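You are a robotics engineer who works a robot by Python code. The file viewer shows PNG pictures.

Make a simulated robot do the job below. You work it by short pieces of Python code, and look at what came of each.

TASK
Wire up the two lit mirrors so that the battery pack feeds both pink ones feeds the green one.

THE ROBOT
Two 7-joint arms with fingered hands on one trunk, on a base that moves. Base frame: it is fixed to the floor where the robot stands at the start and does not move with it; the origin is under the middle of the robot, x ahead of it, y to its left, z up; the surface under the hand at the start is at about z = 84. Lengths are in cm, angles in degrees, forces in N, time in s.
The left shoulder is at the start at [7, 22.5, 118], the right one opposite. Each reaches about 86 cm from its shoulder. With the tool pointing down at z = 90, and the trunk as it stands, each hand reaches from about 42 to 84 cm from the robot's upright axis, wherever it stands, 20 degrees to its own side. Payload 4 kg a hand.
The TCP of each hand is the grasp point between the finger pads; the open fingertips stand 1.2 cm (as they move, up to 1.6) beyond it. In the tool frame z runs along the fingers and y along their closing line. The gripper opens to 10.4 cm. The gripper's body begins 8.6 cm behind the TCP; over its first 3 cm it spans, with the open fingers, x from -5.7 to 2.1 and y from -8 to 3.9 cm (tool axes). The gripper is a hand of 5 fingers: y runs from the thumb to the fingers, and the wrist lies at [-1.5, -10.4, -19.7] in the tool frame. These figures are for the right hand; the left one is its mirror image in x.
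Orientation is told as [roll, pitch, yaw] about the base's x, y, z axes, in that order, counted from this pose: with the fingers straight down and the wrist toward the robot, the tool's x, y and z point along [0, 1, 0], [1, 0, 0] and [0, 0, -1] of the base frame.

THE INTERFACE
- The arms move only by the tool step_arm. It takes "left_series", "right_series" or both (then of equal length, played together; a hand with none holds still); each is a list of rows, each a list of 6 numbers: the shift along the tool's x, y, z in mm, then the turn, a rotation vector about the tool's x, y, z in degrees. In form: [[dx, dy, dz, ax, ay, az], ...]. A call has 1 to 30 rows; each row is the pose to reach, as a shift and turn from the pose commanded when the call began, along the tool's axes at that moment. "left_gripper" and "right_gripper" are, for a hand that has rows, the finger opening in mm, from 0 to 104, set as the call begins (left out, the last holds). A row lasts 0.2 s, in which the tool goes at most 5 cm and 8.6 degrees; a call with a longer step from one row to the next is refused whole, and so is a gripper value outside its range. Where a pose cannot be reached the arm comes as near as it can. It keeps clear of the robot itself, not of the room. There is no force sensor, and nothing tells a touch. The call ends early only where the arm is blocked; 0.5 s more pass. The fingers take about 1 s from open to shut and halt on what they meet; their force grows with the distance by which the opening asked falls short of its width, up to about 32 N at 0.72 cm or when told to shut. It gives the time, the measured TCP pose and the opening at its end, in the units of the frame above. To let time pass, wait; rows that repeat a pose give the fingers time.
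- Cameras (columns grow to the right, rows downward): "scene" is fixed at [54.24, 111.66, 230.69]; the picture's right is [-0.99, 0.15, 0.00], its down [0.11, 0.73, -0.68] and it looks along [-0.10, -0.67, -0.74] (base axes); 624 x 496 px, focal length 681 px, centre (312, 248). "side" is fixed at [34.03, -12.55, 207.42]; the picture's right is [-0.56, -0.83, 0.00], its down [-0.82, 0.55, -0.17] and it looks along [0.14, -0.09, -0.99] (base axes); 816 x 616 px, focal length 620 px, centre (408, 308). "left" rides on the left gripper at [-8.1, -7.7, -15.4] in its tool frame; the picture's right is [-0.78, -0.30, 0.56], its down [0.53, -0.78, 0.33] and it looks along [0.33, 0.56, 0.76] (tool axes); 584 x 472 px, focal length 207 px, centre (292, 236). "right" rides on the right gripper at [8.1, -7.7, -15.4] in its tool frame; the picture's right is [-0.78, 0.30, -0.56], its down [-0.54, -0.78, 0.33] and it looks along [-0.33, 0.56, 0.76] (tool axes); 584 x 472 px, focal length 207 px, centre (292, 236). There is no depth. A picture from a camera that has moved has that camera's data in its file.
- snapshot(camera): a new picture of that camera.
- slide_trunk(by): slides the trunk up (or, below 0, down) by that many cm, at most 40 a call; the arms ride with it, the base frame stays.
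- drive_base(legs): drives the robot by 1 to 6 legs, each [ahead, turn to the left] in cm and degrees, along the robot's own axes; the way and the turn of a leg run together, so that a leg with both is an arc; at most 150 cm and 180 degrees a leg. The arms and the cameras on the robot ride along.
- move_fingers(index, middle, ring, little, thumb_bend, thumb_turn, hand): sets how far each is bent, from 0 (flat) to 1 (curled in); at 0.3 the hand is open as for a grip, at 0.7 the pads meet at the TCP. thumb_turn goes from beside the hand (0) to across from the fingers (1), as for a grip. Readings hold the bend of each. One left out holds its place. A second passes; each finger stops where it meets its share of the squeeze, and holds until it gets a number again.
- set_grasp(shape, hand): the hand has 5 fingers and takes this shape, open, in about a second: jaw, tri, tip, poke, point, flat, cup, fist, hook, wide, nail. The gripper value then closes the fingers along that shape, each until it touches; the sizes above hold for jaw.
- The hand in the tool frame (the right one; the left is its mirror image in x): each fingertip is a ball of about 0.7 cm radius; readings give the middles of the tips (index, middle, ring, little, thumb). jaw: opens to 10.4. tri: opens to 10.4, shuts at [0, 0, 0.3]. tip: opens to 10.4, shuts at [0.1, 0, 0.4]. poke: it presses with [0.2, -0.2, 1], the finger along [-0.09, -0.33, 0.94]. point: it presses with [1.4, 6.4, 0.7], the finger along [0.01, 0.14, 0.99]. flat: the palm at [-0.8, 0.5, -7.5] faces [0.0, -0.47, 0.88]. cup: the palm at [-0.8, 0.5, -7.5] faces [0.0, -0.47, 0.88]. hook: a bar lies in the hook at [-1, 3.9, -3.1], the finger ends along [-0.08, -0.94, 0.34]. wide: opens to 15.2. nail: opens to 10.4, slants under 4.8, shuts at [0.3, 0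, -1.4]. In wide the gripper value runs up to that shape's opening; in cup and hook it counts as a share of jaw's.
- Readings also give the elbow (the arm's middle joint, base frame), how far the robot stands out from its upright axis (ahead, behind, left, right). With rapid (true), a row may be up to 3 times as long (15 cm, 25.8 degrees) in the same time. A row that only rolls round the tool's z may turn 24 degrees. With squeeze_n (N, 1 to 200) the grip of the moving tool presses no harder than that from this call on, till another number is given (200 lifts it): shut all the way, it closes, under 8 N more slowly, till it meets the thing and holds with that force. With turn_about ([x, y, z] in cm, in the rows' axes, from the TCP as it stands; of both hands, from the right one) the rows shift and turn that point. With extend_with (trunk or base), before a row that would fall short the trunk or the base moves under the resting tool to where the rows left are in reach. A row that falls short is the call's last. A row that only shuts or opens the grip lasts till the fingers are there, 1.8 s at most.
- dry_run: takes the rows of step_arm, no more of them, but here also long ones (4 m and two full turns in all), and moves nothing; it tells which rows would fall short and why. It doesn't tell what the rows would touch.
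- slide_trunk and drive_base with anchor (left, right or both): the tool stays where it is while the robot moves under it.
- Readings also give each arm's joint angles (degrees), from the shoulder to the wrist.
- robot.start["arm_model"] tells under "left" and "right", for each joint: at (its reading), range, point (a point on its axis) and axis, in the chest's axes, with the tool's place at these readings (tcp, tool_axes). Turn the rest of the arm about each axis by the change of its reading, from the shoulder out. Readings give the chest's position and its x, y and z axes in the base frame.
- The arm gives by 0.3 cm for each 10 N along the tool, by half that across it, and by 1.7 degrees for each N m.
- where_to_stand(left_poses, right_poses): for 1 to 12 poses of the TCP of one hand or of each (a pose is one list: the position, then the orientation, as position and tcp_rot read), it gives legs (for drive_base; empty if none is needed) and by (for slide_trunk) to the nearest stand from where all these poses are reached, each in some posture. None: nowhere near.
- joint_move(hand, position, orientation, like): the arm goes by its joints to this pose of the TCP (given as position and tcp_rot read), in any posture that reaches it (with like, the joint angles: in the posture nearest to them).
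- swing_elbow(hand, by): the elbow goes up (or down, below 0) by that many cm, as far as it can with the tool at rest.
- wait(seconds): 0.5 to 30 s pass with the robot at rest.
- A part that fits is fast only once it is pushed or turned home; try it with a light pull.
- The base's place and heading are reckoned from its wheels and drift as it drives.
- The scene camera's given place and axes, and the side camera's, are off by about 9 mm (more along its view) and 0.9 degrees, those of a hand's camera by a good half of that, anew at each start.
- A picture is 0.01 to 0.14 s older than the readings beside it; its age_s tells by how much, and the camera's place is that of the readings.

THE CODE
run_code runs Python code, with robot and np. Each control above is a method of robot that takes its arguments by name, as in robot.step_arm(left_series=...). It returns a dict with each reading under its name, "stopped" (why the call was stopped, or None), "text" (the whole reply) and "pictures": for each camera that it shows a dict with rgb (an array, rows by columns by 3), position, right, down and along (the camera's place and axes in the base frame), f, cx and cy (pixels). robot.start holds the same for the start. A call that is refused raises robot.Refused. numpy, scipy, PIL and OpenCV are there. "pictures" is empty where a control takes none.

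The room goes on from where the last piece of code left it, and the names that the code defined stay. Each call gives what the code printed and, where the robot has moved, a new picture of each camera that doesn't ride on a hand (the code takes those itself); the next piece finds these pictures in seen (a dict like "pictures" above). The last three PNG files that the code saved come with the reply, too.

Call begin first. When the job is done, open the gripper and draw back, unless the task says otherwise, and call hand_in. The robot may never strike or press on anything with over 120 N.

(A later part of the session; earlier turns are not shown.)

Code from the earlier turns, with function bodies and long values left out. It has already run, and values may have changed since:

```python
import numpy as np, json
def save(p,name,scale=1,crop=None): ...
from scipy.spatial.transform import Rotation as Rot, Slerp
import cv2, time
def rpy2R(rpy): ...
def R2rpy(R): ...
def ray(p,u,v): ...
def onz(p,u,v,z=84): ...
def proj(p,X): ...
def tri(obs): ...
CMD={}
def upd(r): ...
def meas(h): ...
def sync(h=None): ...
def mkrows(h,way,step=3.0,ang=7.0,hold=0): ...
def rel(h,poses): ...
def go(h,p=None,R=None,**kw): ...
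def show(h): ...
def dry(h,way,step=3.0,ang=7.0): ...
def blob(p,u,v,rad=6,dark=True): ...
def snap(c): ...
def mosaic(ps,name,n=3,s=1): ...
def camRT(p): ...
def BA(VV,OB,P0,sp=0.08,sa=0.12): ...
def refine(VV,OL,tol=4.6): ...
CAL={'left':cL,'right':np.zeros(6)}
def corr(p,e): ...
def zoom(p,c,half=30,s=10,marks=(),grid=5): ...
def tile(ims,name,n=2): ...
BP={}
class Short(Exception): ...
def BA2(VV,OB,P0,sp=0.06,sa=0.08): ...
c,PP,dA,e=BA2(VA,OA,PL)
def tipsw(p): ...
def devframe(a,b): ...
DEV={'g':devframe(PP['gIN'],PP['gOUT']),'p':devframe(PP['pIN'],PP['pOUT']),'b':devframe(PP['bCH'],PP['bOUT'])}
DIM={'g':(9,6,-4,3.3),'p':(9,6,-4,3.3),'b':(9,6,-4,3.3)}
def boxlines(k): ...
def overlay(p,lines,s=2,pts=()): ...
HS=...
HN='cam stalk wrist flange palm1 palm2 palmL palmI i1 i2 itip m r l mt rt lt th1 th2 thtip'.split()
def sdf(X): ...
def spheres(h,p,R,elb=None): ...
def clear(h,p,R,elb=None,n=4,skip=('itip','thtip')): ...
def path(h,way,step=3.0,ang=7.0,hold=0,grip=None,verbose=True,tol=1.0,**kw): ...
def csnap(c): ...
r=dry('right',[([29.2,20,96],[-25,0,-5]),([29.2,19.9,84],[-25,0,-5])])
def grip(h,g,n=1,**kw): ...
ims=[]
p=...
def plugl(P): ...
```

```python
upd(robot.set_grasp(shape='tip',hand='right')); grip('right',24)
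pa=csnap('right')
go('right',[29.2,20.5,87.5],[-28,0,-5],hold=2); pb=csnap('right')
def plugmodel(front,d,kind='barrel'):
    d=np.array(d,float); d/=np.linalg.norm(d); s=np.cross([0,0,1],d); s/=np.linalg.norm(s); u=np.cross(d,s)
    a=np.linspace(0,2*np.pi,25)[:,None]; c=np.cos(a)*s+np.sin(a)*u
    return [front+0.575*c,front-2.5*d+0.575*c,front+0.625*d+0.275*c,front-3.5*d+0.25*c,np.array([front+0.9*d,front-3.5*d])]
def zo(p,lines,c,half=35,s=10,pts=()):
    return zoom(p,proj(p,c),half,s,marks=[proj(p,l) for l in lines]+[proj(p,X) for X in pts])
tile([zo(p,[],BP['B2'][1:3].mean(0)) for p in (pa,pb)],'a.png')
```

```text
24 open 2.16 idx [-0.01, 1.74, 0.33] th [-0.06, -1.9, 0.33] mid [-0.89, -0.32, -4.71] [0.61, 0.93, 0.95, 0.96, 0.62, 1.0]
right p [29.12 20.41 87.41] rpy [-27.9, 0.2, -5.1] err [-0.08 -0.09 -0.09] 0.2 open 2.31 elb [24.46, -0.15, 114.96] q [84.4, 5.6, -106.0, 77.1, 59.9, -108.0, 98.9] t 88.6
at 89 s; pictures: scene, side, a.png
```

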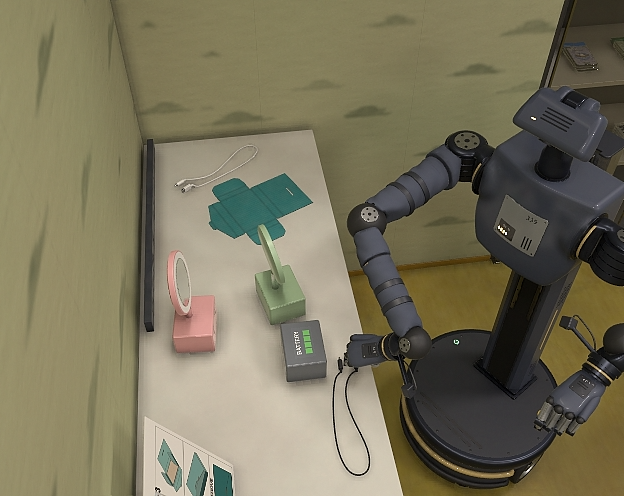

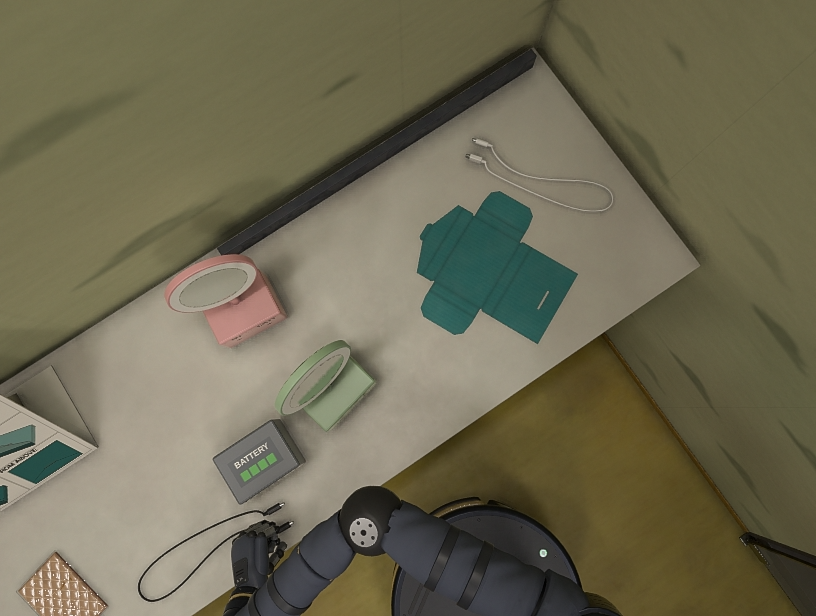

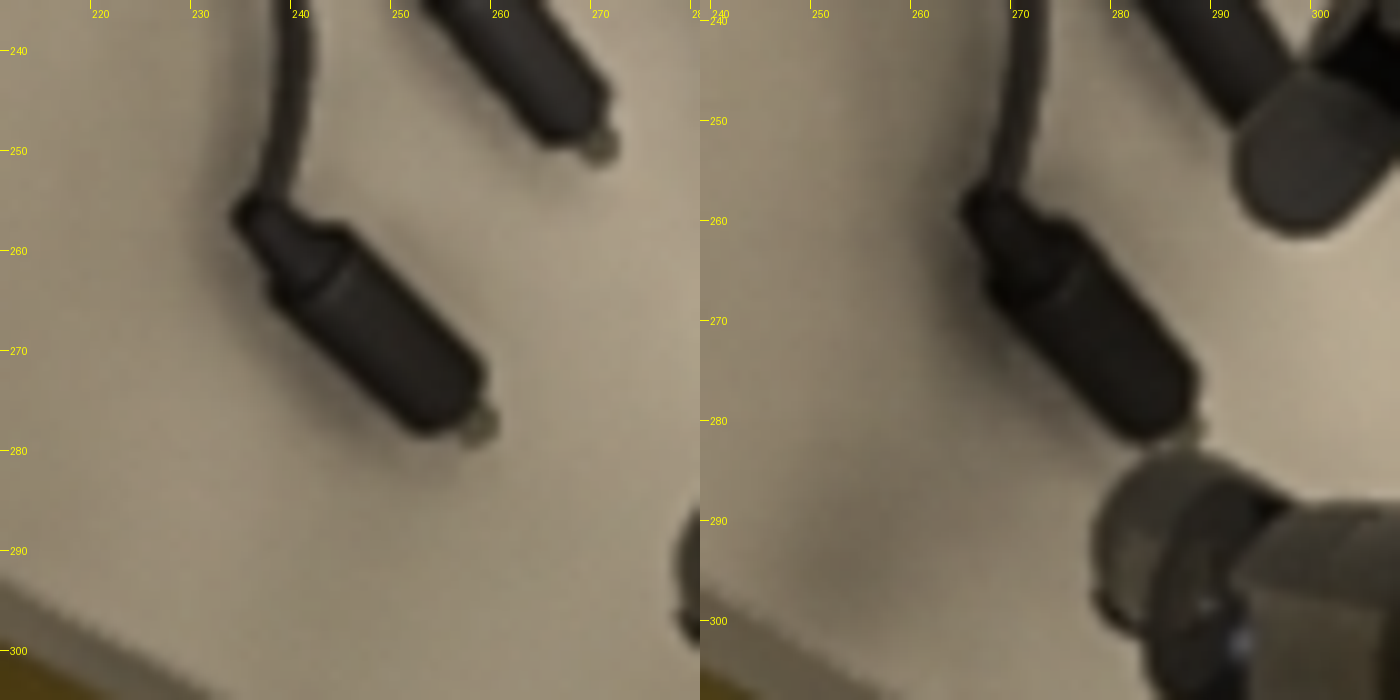

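```python
fa=[(258.2,277.2),(242.3,261.8),(236.7,256.5)];fb=[(286.8,280.6),(272.7,264.3),(268,258.8)]
ZT=84.15; ZP=ZT+0.575
A=np.array([onz(pa,*f,ZP) for f in fa]);B=np.array([onz(pb,*f,ZP) for f in fb]);print(A,B)
print([tri([(pa,*x),(pb,*y)])[0] for x,y in zip(fa,fb)])
M=(A+B)/2; d=M[0]-M[2]; d/=np.linalg.norm(d); front=(M[0]-0.625*d+M[1]+2.5*d+M[2]+3.5*d)/3
print(front,np.degrees(np.arctan2(d[1],d[0])))
PINCH={'right':np.array([0.07,-0.04,0.37]),'left':np.array([-0.07,-0.04,0.37])}
def grasp_pose(h,pt,d,lean):
    a=np.degrees(np.arctan2(d[1],d[0]))
    R=rpy2R([-lean,0,a+90]) if h=='right' else rpy2R([lean,0,a-90])
    return np.array(pt)-R@PINCH[h],R
g=front-1.35*d; g[2]=ZT+0.72
p,R=grasp_pose('right',g,d,28); print(p,R2rpy(R))
off=meas('right')[0]-CMD['right'][0]
go('right',p-off+[0,0,0.7],R,step=1,hold=2); pc=csnap('right')
T=tipsw(pc); print(T[[0,4]])
zo(pc,plugmodel(front,d),g,pts=T[[0,4]]).save('a.png')
```

```text
[[29.41 17.53 84.73]
 [29.69 20.61 84.73]
 [29.77 21.57 84.73]] [[29.5  17.27 84.73]
 [29.8  20.38 84.73]
 [29.89 21.3  84.73]]
[array([29.09, 18.31, 85.43]), array([29.35, 21.28, 85.47]), array([29.34, 22.32, 85.61])]
[29.51 18.   84.73] -95.29625910679829
[29.68 19.45 85.23] [-28.    0.   -5.3]
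right p [29.77 19.32 85.9 ] rpy [-27.9, 0.1, -5.1] err [ 0.01 -0.22 -0.12] 0.2 open 2.31 elb [24.63, -0.93, 113.87] q [83.1, 7.2, -106.8, 77.7, 58.6, -106.6, 99.1] t 89.4
[[31.66 18.94 85.51]
 [27.74 19.3  85.6 ]]
at 89 s; pictures: scene, side, a.png
```

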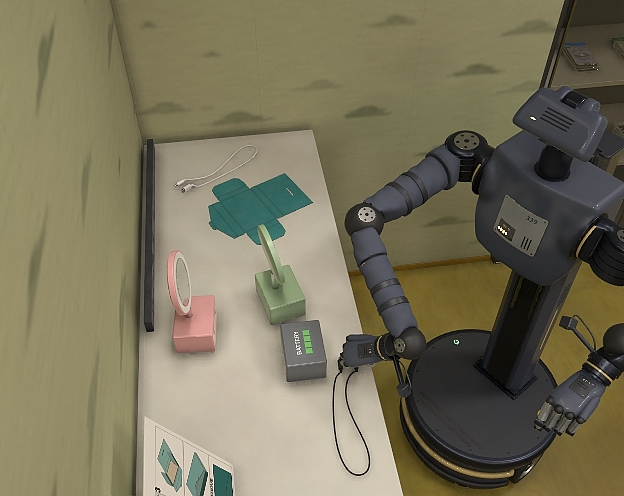

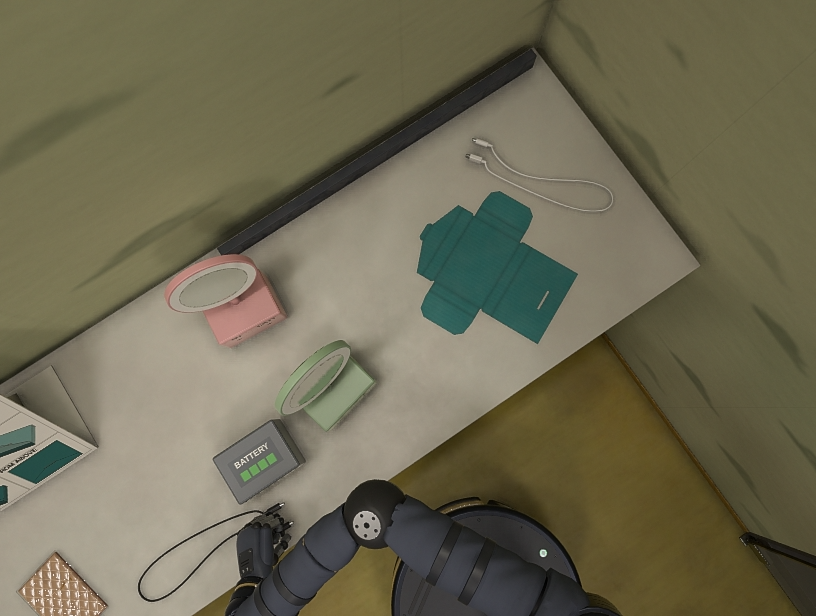

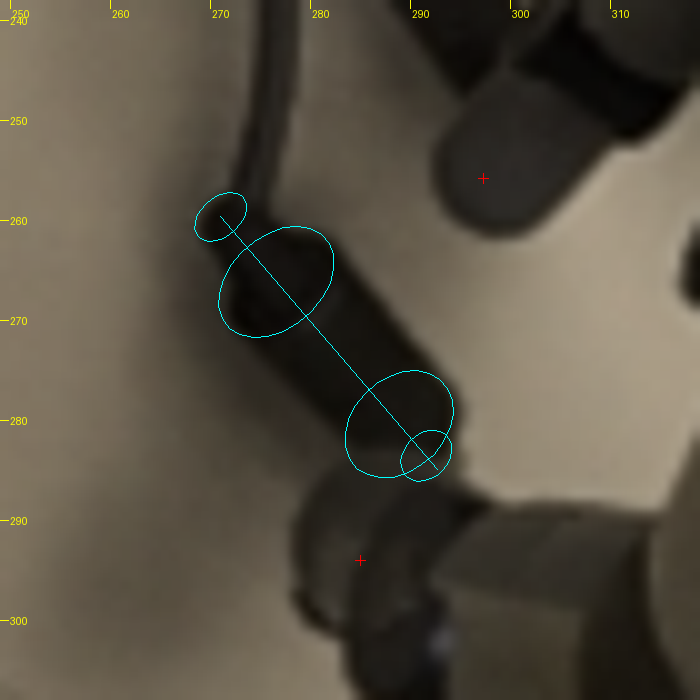

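```python
go('right',p-off+[-0.08,0.3,0.05],R,step=0.4,hold=2); pd_=csnap('right'); print(tipsw(pd_)[[0,4]],pd_['tips'])
grip('right',0,squeeze_n=6); pe=csnap('right'); show('right'); print(tipsw(pe)[[0,4]])
tile([zo(q,[],g,pts=tipsw(q)[[0,4]]) for q in (pd_,pe)],'a.png')
```

```text
right p [29.58 19.67 85.3 ] rpy [-27.9, 0.2, -5.1] err [-0.1  -0.17 -0.07] 0.3 open 2.31 elb [24.45, -0.54, 113.46] q [82.4, 6.4, -107.0, 76.4, 58.1, -106.1, 99.0] t 90.3
[[31.47 19.29 84.91]
 [27.55 19.65 85.01]] [[-0.01, 1.92, 0.44], [-0.89, -0.32, -4.71], [-2.49, -0.73, -5.61], [-3.61, -0.85, -6.16], [-0.04, -2.02, 0.36]]
0 open 0.58 idx [0.05, 0.91, 0.44] th [0.02, -1.25, 0.33] mid [-0.93, -0.43, -5.32] [0.67, 0.96, 0.98, 0.99, 0.67, 1.0]
right p [29.6  19.67 85.35] rpy [-27.9, 0.1, -5.1] err [-0.08 -0.17 -0.02] 0.2 open 0.58 elb [24.45, -0.54, 113.46] q [82.4, 6.4, -107.0, 76.4, 58.1, -106.2, 99.0] t 91.8
[[30.49 19.43 84.94]
 [28.34 19.64 85.05]]
at 92 s; pictures: scene, side, a.png
```

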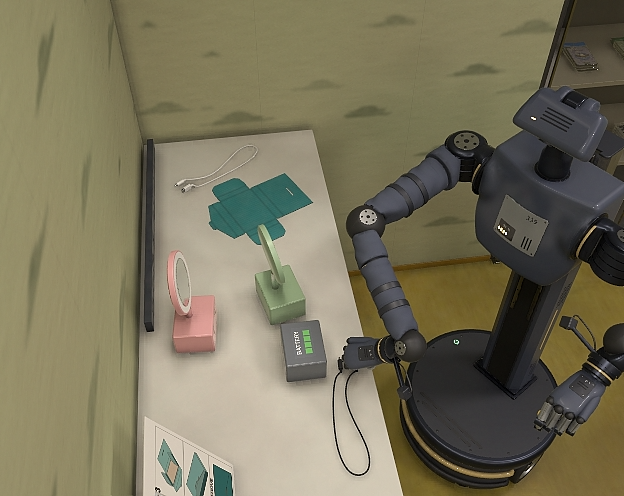

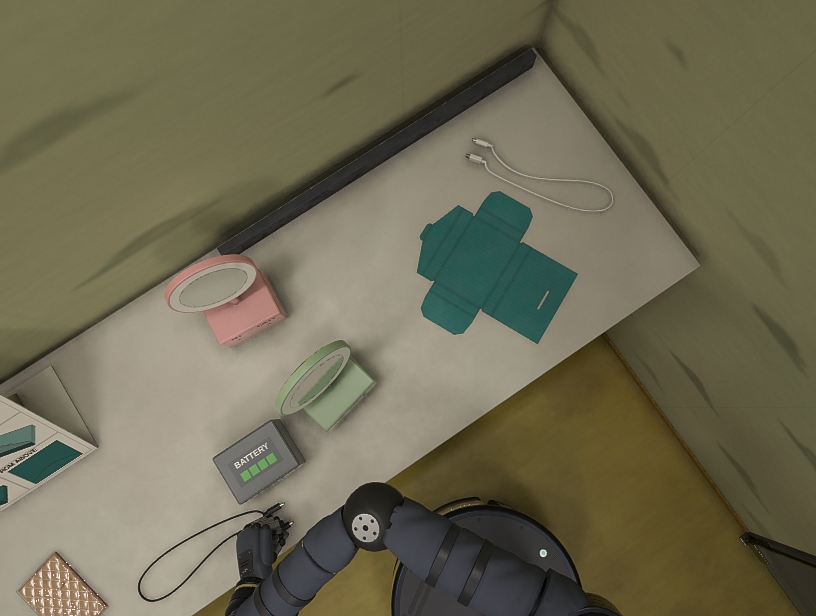

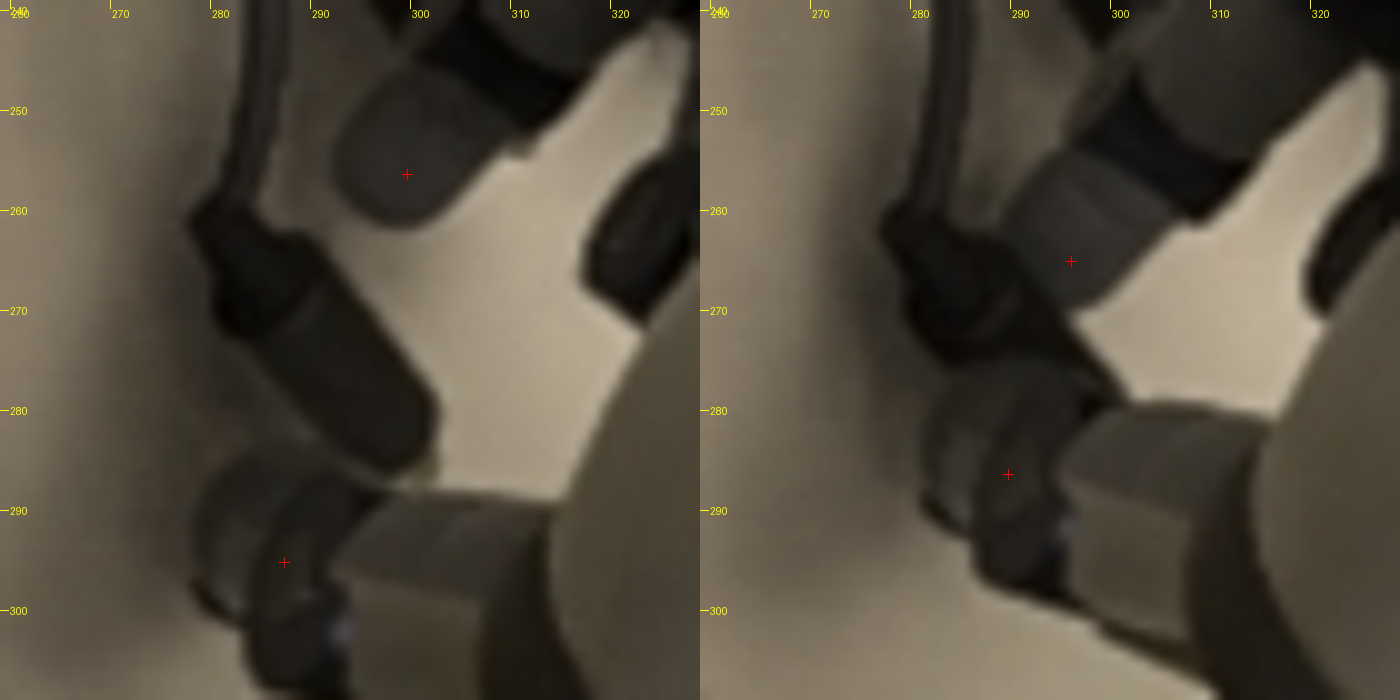

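```python
grip('right',22)
def imgshift(a,b,box):
    ga=a['rgb'].astype(np.float32).mean(2);gb=b['rgb'].astype(np.float32).mean(2); u0,v0,u1,v1=box
    W=np.eye(2,3,dtype=np.float32); W[0,2]=u0; W[1,2]=v0
    try:
        cc,W=cv2.findTransformECC(ga[v0:v1,u0:u1].copy(),gb,W,cv2.MOTION_TRANSLATION,(3,60,1e-5),None,3)
        return np.array([W[0,2]-u0,W[1,2]-v0])
    except Exception as e: return np.array([np.nan]*2)
prev=csnap('right')
for i in range(4):
    go('right',CMD['right'][0]+[0,0,-0.1],hold=1,verbose=False); q=csnap('right')
    print(CMD['right'][0][2].round(2),meas('right')[0],tipsw(q)[[0,4],2],q['tips'][0],q['tips'][4],'scene',imgshift(prev,q,(150,110,290,230)),'idx',imgshift(prev,q,(293,243,310,262)),'th',imgshift(prev,q,(280,290,300,308))); prev=q
zo(q,[],g,pts=tipsw(q)[[0,4]]).save('a.png')
```

```text
22 open 2.37 idx [-0.02, 1.97, 0.39] th [-0.06, -1.87, 0.34] mid [-0.86, -0.5, -4.81] [0.61, 0.94, 0.95, 0.97, 0.61, 1.0]
85.27 [29.75 19.84 85.22] [84.92 84.95] [0.01, 1.75, 0.33] [-0.06, -1.87, 0.34] scene [ 0.35 -0.09] idx [ 0.14 -0.06] th [ 0.2 -0.1]
85.17 [29.73 19.82 85.21] [84.91 84.94] [0.01, 1.75, 0.33] [-0.06, -1.87, 0.34] scene [-0.04 -0.42] idx [ 0.17 -0.24] th [ 0.09 -0.33]
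85.07 [29.74 19.85 85.2 ] [84.9  84.93] [0.01, 1.75, 0.33] [-0.06, -1.87, 0.34] scene [0.05 0.22] idx [ 0.13 -0.07] th [0.37 0.05]
84.97 [29.58 19.98 85.13] [84.83 84.88] [0.01, 1.75, 0.33] [-0.12, -1.84, 0.35] scene [ 0.33 -0.38] idx [ 0.12 -0.31] th [ 0.65 -1.59]
at 96 s; pictures: scene, side, a.png
```

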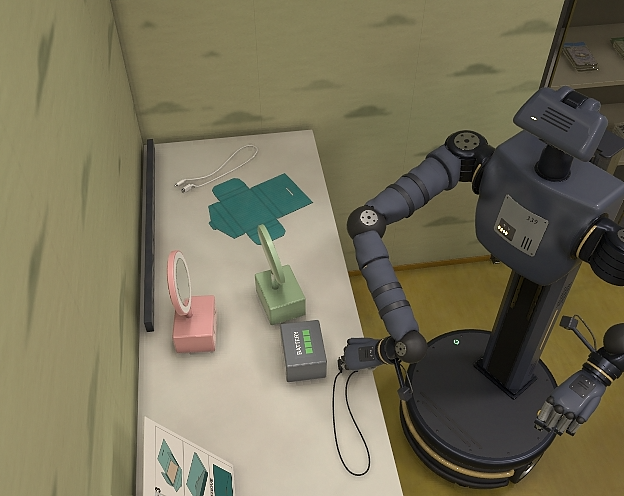

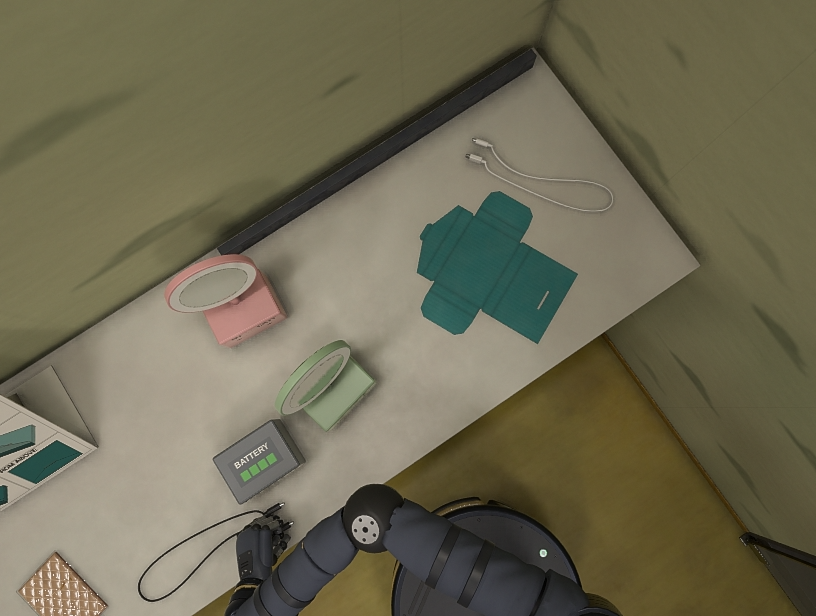

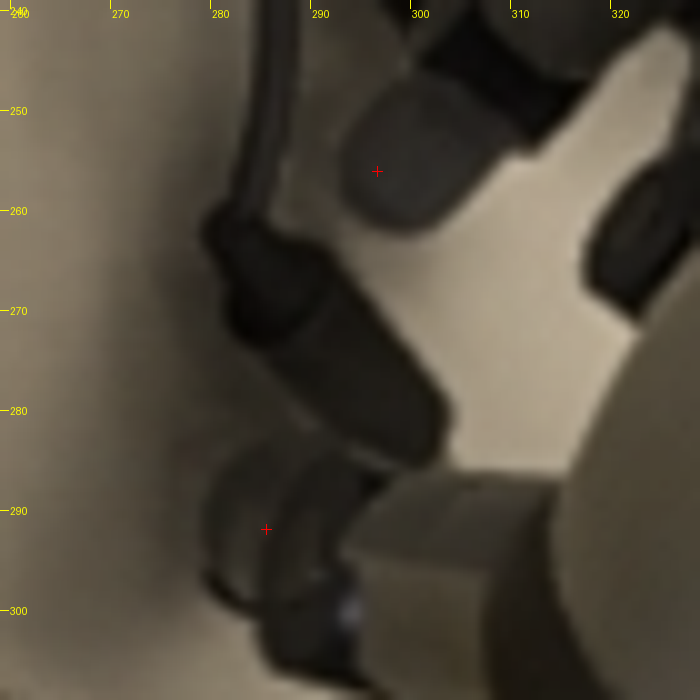

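```python
go('right',CMD['right'][0]+[0,0,0.22],hold=1)
grip('right',0,squeeze_n=6); q1=csnap('right')
grip('right',0,n=3,squeeze_n=15); q2=csnap('right')
go('right',CMD['right'][0]+[0,0,3],step=0.8,hold=2); q3=csnap('right'); print(q3['tips'])
tile([zoom(q,(295,275),35,8) for q in (q1,q2,q3)],'a.png',3)
```

```text
right p [29.72 19.76 85.32] rpy [-27.9, -0.1, -5.0] err [ 0.04 -0.08  0.13] 0.3 open 2.31 elb [24.68, -0.25, 113.5] q [82.2, 6.3, -107.0, 76.3, 57.9, -106.2, 99.0] t 96.0
0 open 0.78 idx [-0.01, 1.36, 0.49] th [-0.03, -1.33, 0.34] mid [-0.86, -0.5, -4.81] [0.64, 0.93, 0.95, 0.96, 0.66, 1.0]
0 open 0.51 idx [0.15, 0.84, 0.35] th [-0.06, -1.2, 0.35] mid [-0.81, -0.45, -5.5] [0.68, 0.98, 1.0, 1.0, 0.67, 1.0]
right p [29.63 19.71 88.14] rpy [-27.9, 0.0, -5.1] err [-0.05 -0.13 -0.05] 0.2 open 0.38 elb [24.87, -0.67, 115.31] q [86.0, 7.1, -106.2, 78.8, 60.9, -108.2, 98.7] t 99.3
[[0.08, 0.91, 0.53], [-0.8, -0.27, -5.88], [-2.58, -0.45, -6.61], [-3.66, -0.56, -7.1], [0.16, -1.1, 0.29]]
at 99 s; pictures: scene, side, a.png
```

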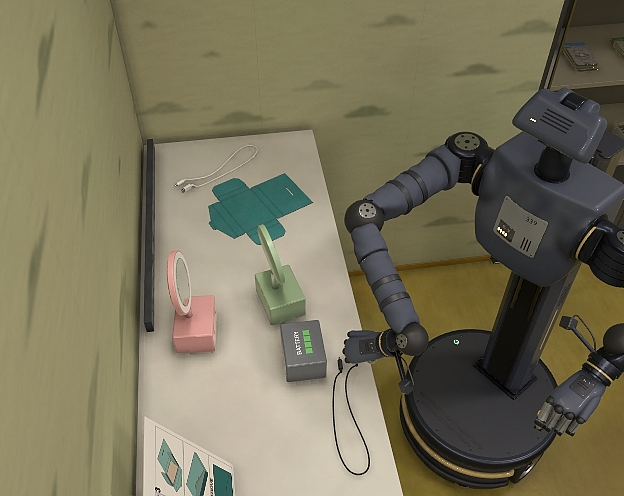

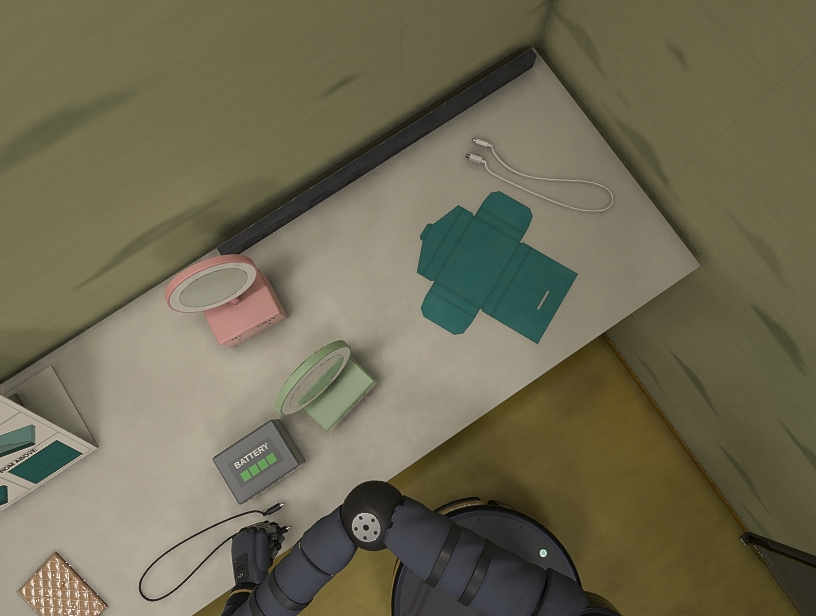

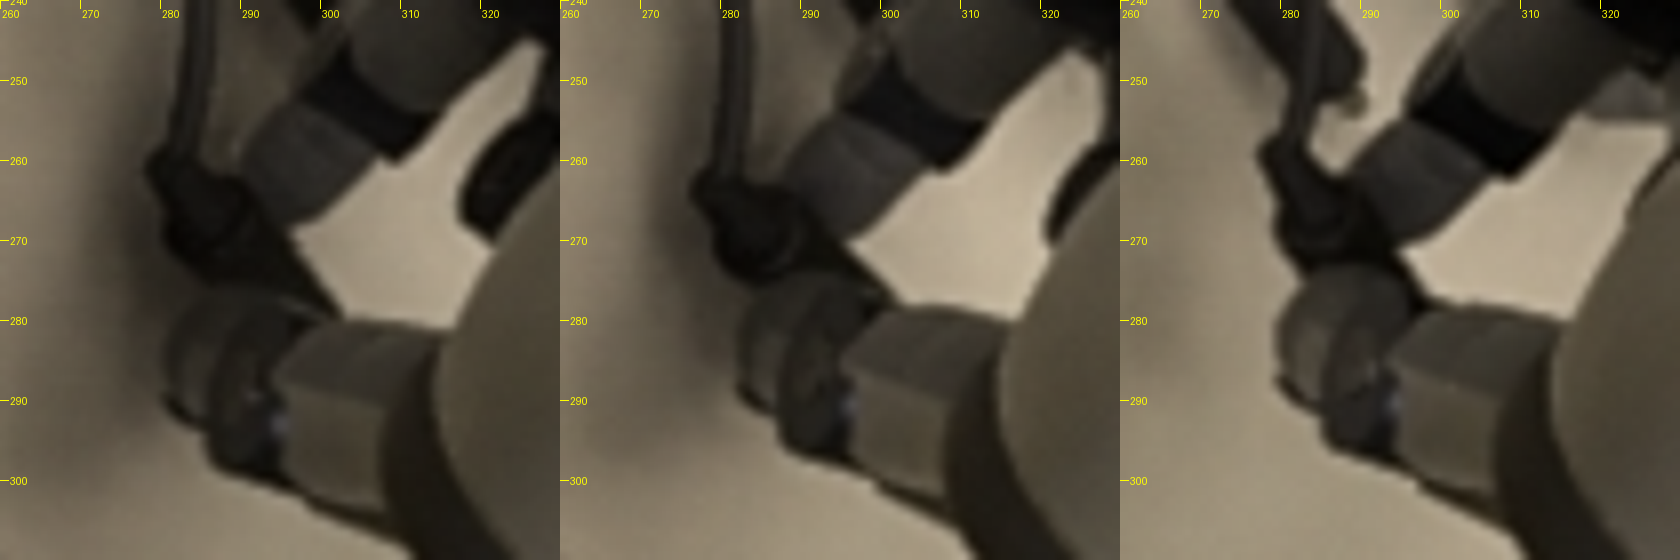

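```python
ims=[]
for i in range(3):
    r=upd(robot.wait(seconds=2)); q=csnap('right'); print(r['right_opening'],q['tips'][0],q['tips'][4],r['right_bend']); ims.append(zoom(q,(295,275),35,8))
tile(ims,'a.png',3)
zoom(snap('side'),(270,525),35,10).save('b.png')
```

```text
0.33 [0.08, 0.91, 0.53] [0.1, -1.07, 0.25] [0.66, 1.0, 1.0, 1.0, 0.67, 1.0]
0.36 [0.08, 0.91, 0.53] [-0.09, -1.17, 0.29] [0.67, 1.0, 1.0, 1.0, 0.67, 1.0]
0.19 [0.11, 1.0, 0.5] [0.16, -1.08, 0.26] [0.65, 1.0, 1.0, 1.0, 0.68, 1.0]
at 105 s; pictures: scene, side, a.png, b.png
```

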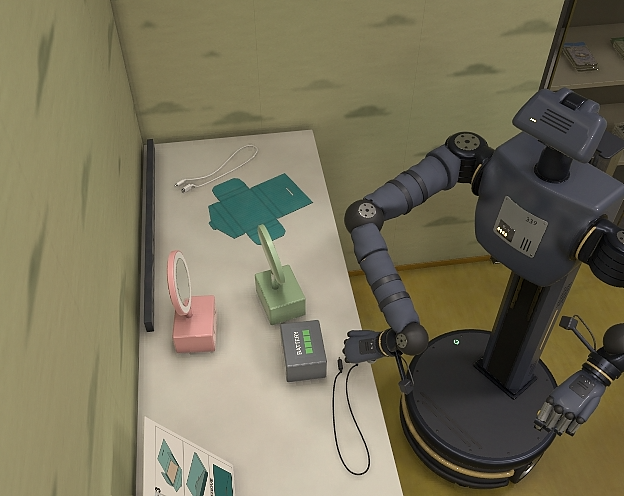

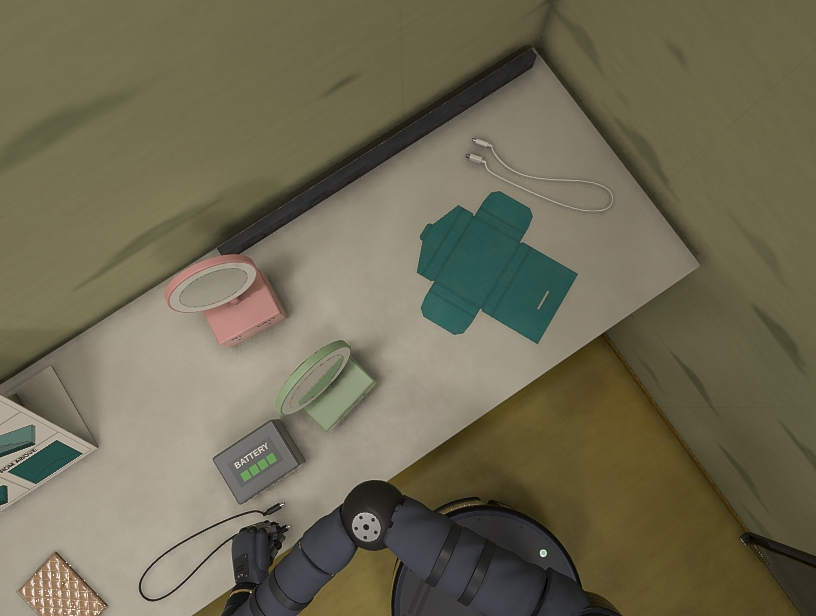

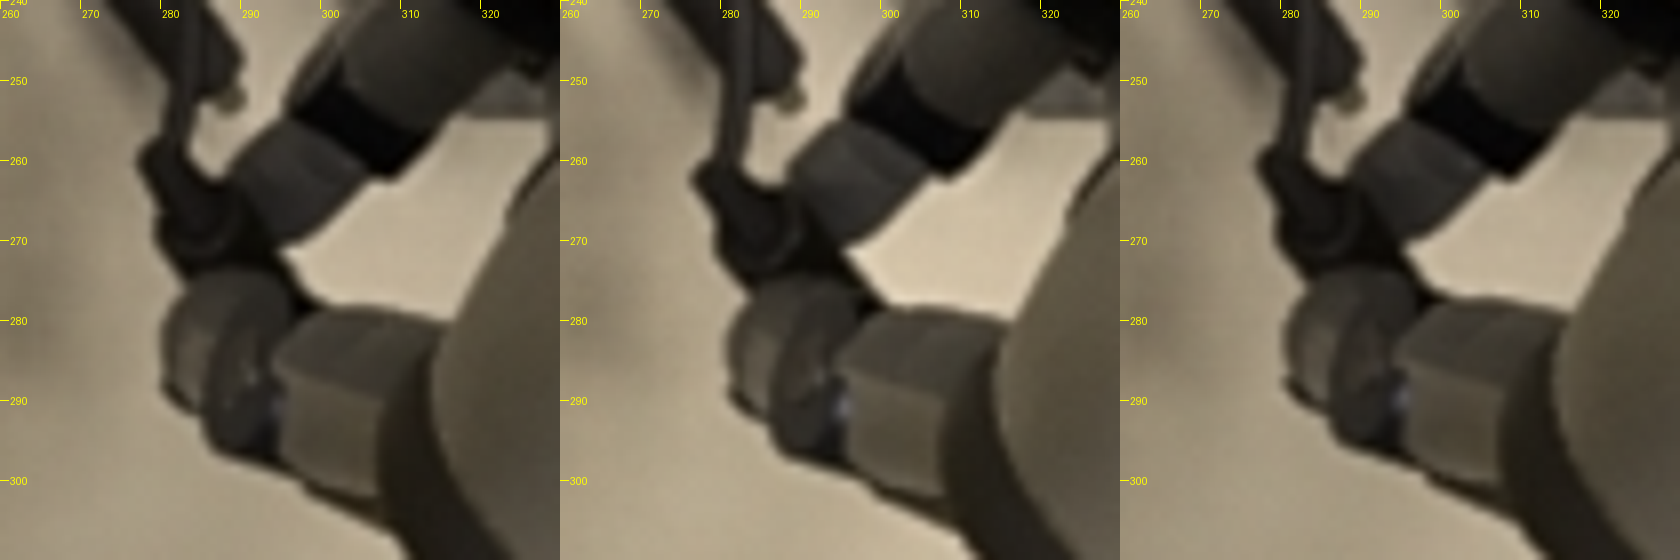

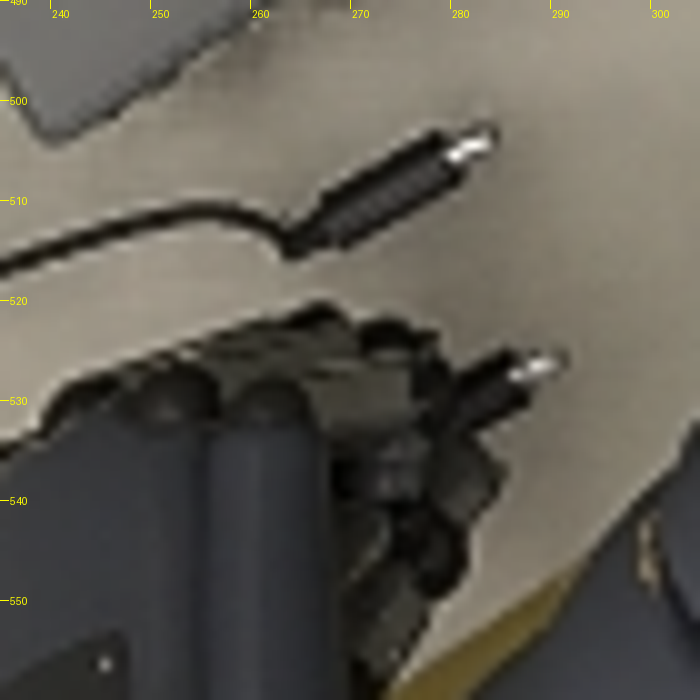

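```python
go('right',CMD['right'][0]+[0,0,-2],step=0.8,hold=1)
ims=[]
for sq in (8,4):
    grip('right',0,n=4,squeeze_n=sq)
    for i in range(4):
        r=upd(robot.wait(seconds=0.7)); q=csnap('right'); print(sq,r['right_opening'],q['tips'][0],q['tips'][4]); ims.append(zoom(q,(292,272),24,8))
tile(ims,'a.png',4)
```

```text
right p [29.55 19.79 86.21] rpy [-27.9, 0.0, -5.1] err [-0.13 -0.05  0.02] 0.2 open 0.19 elb [24.7, -0.61, 114.05] q [83.9, 6.5, -107.0, 77.3, 59.4, -106.8, 99.1] t 106.4
0 open 0.53 idx [0.11, 1.0, 0.5] th [0.12, -1.19, 0.27] mid [-0.84, -0.27, -5.65] [0.66, 0.99, 1.0, 1.0, 0.67, 1.0]
8 0.56 [0.11, 1.0, 0.5] [0.12, -1.19, 0.27]
8 0.56 [0.11, 1.0, 0.5] [0.12, -1.19, 0.27]
8 0.57 [0.11, 1.0, 0.5] [0.12, -1.19, 0.27]
8 0.57 [0.11, 1.0, 0.5] [0.12, -1.19, 0.27]
0 open 0.38 idx [0.11, 1.0, 0.5] th [0.12, -1.19, 0.27] mid [-0.86, -0.4, -5.37] [0.65, 0.97, 0.99, 1.0, 0.67, 1.0]
4 0.38 [0.11, 1.0, 0.5] [0.12, -1.19, 0.27]
4 0.38 [0.11, 1.0, 0.5] [0.12, -1.19, 0.27]
4 0.38 [0.11, 1.0, 0.5] [0.12, -1.19, 0.27]
4 0.38 [0.11, 1.0, 0.5] [0.12, -1.19, 0.27]
at 114 s; pictures: scene, side, a.png
```

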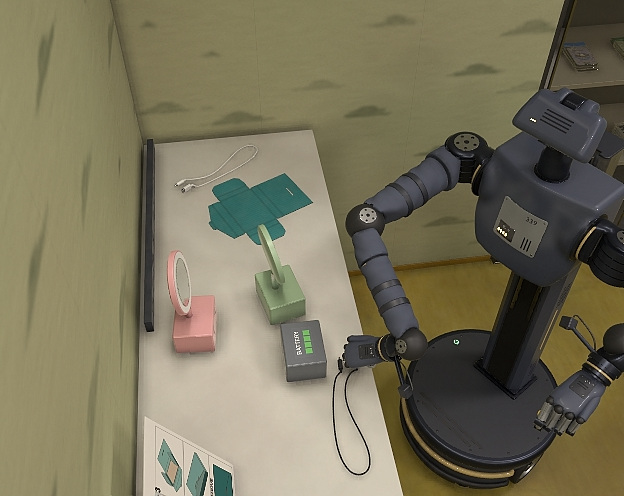

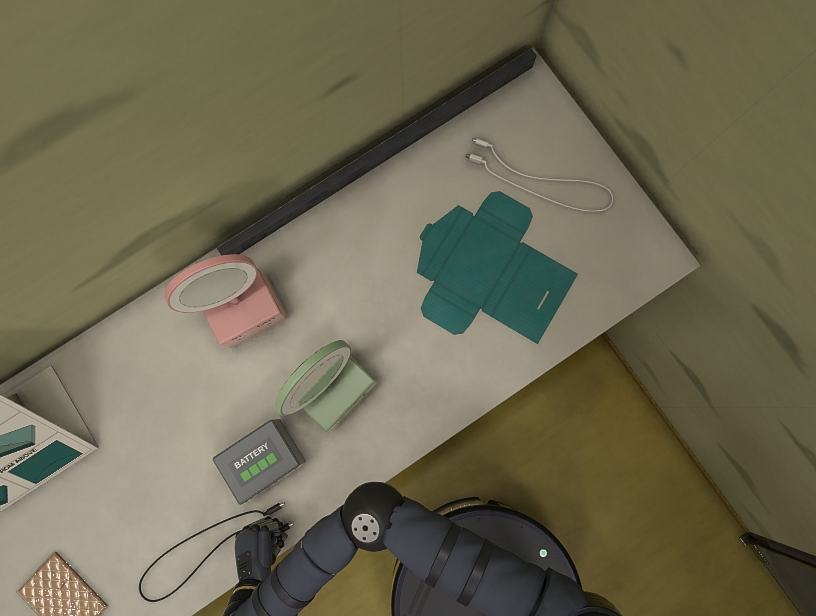

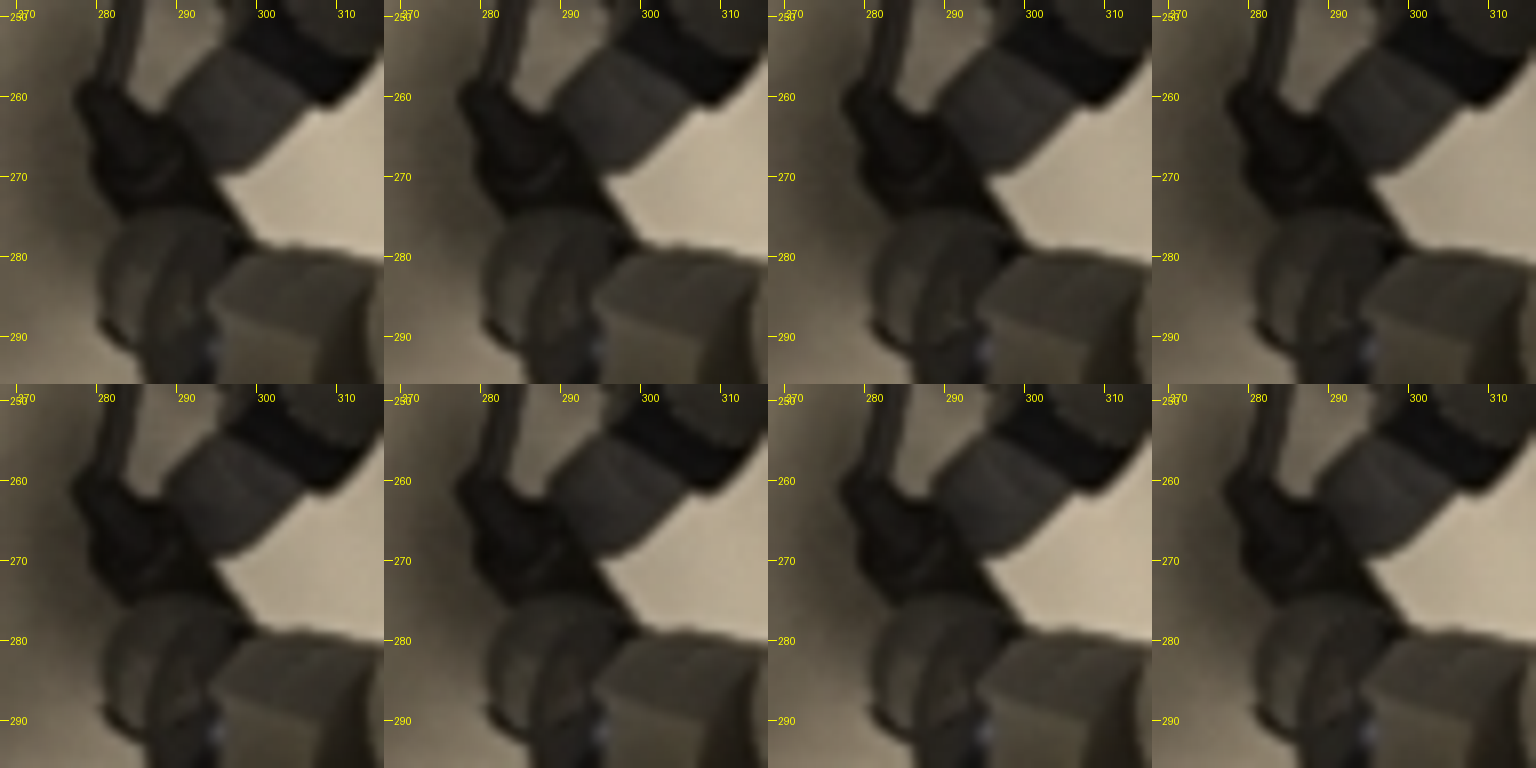

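```python
grip('right',0,n=2,squeeze_n=8)
way=[([29.6,18,89],[-28,0,-3]),([30,9,90],[-28,0,35]),([32,0,90],[-28,0,80]),([33,-2.2,89],[-28,0,102])]
for p_,r_ in way: print(clear('right',p_,r_,n=2))
r=dry('right',way,step=2,ang=6)
```

```text
0 open 0.45 idx [0.11, 0.85, 0.51] th [0.12, -1.19, 0.27] mid [-0.86, -0.4, -5.37] [0.66, 0.97, 0.99, 1.0, 0.67, 1.0]
[(2.8, 'bbox', 'i2'), (6.3, 'table', 'i2')]
[(4.2, 'bbox', 'i2'), (7.3, 'table', 'i2')]
[(6.6, 'gbox', 'r'), (7.3, 'table', 'i2')]
[(6.1, 'gbox', 'l'), (6.3, 'table', 'i2')]
every row is in reach
right fingertips at the last pose, as now bent (base frame): [[32.9, -1.3, 88.4], [31.4, -3.0, 94.1], [32.4, -3.0, 95.5], [33.2, -2.9, 96.5], [33.3, -3.4, 88.5]]
at 115 s; pictures: scene, side
```

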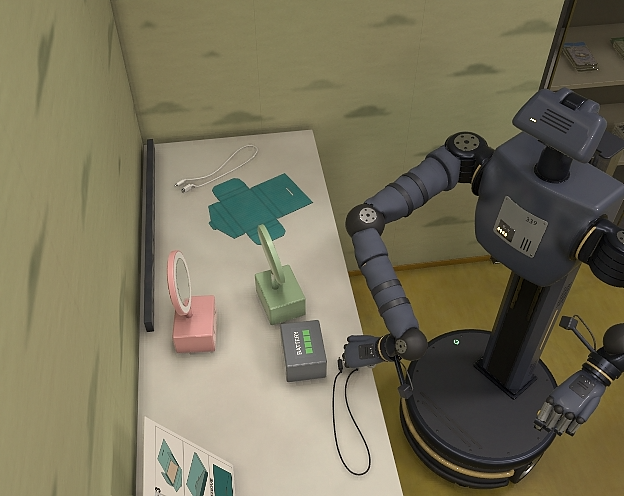

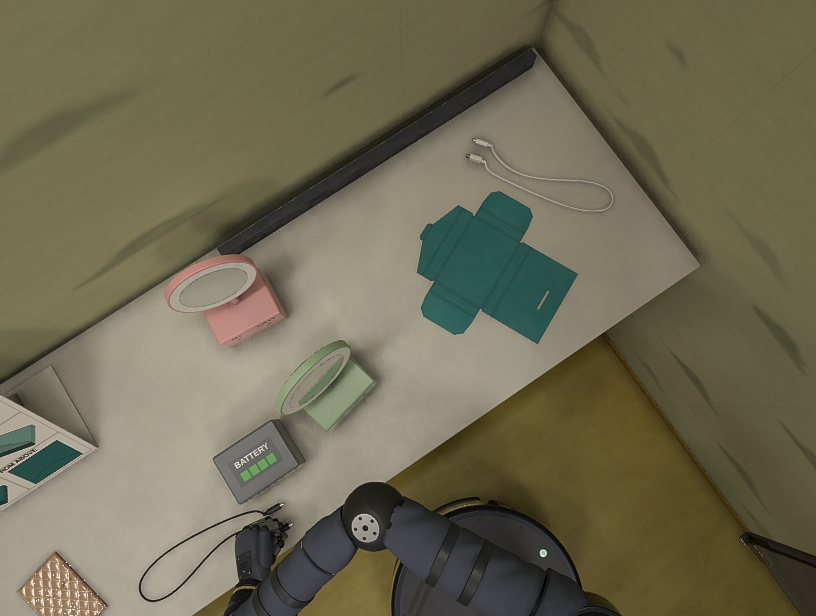

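```python
path('right',way,step=1.5,ang=5,hold=2)
q=csnap('right'); print(q['tips'][0],q['tips'][4]); save(q,'b.png',2); zoom(q,(295,275),35,10).save('a.png')
```

```text
right p [32.96 -2.24 88.99] rpy [-27.8, -0.3, 101.9] err [-0.04 -0.04 -0.01] 0.4 open 0.0 elb [16.87, -40.98, 118.23] q [107.1, 83.9, -130.7, 123.8, 74.0, -24.2, -36.1] t 120.6
[0.23, 0.48, 0.38] [0.06, -0.95, 0.31]
at 121 s; pictures: scene, side, b.png, a.png
```

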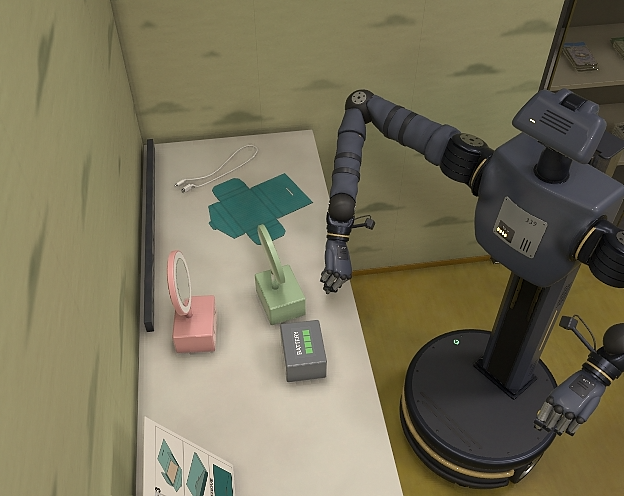

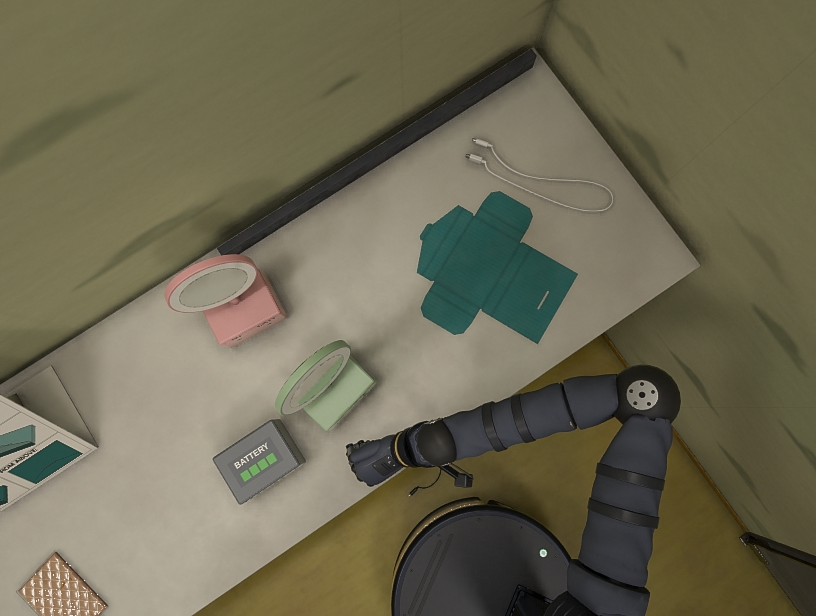

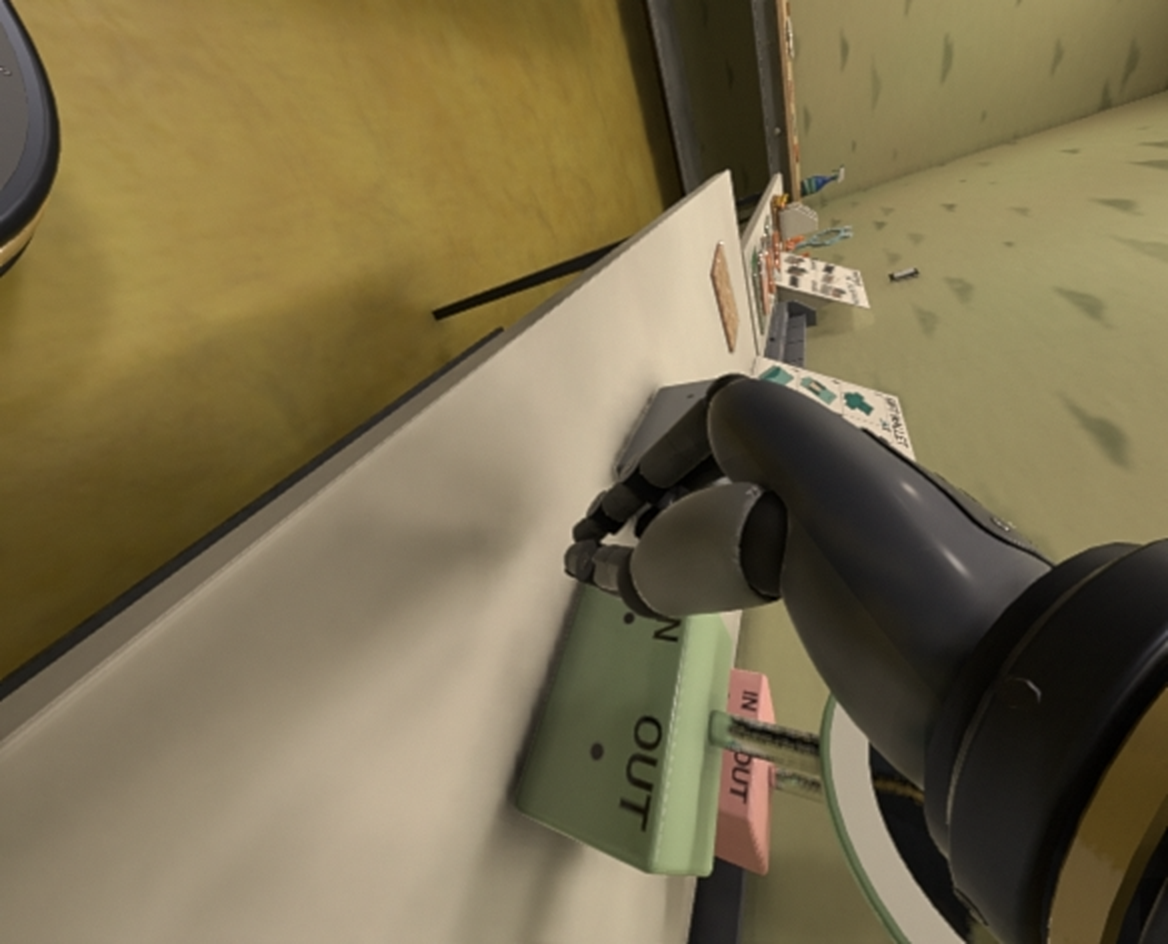

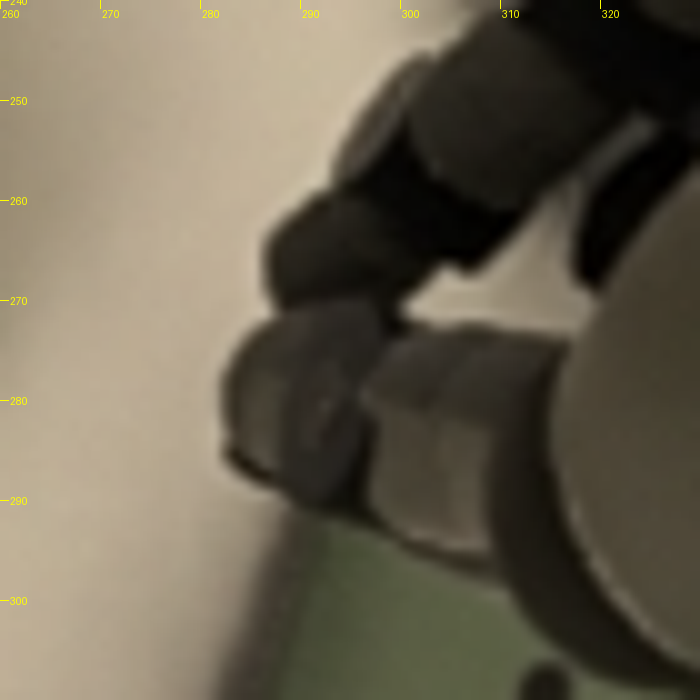

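```python
go('right',[26,-6,96],[-28,0,90],grip=24)
go('right',[16,-12,100],[0,0,60],hold=2)
q=csnap('right'); save(q,'b.png',2)
l=csnap('left'); save(l,'c.png',2)
s=snap('side'); zoom(s,(440,490),80,5).save('a.png'); print(onz(s,412,491,0))
```

```text
TEXT: ['right hand out of reach, approached as far as the arm can: row 4 (row 4: joint 4 at its end (1 is at the shoulder); short by 0.9 cm and 1.0 degrees)']
right p [26.63 -5.83 95.58] rpy [-27.8, 0.1, 91.2] err [ 0.63  0.17 -0.42] 1.2 open 2.53 elb [9.29, -45.92, 115.95] q [108.9, 100.7, -119.5, 143.7, 62.8, -43.6, -18.0] t 122.6
TEXT: ['right hand out of reach, approached as far as the arm can: row 1 (row 1: joint 4 at its end (1 is at the shoulder); short by 2.0 cm and 6.0 degrees)']
right p [26.61 -6.   95.49] rpy [-27.1, -0.4, 90.4] err [10.61  6.   -4.51] 40.4 open 2.53 elb [8.8, -46.14, 115.84] q [108.9, 101.2, -119.2, 143.7, 63.5, -43.6, -17.6] t 123.3
Traceback (most recent call last):
  File "code33", line 3, in <module>
    go('right',[16,-12,100],[0,0,60],hold=2)
    ~~^^^^^^^^^^^^^^^^^^^^^^^^^^^^^^^^^^^^^^
  File "code3", line 45, in go
    return path(h,[(p,R)],**kw)
  File "code22", line 16, in path
    show(h); sync(h); raise Short(h)
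                      ^^^^^^^^^^^^^^
Short: right
at 123 s; pictures: scene, side
```

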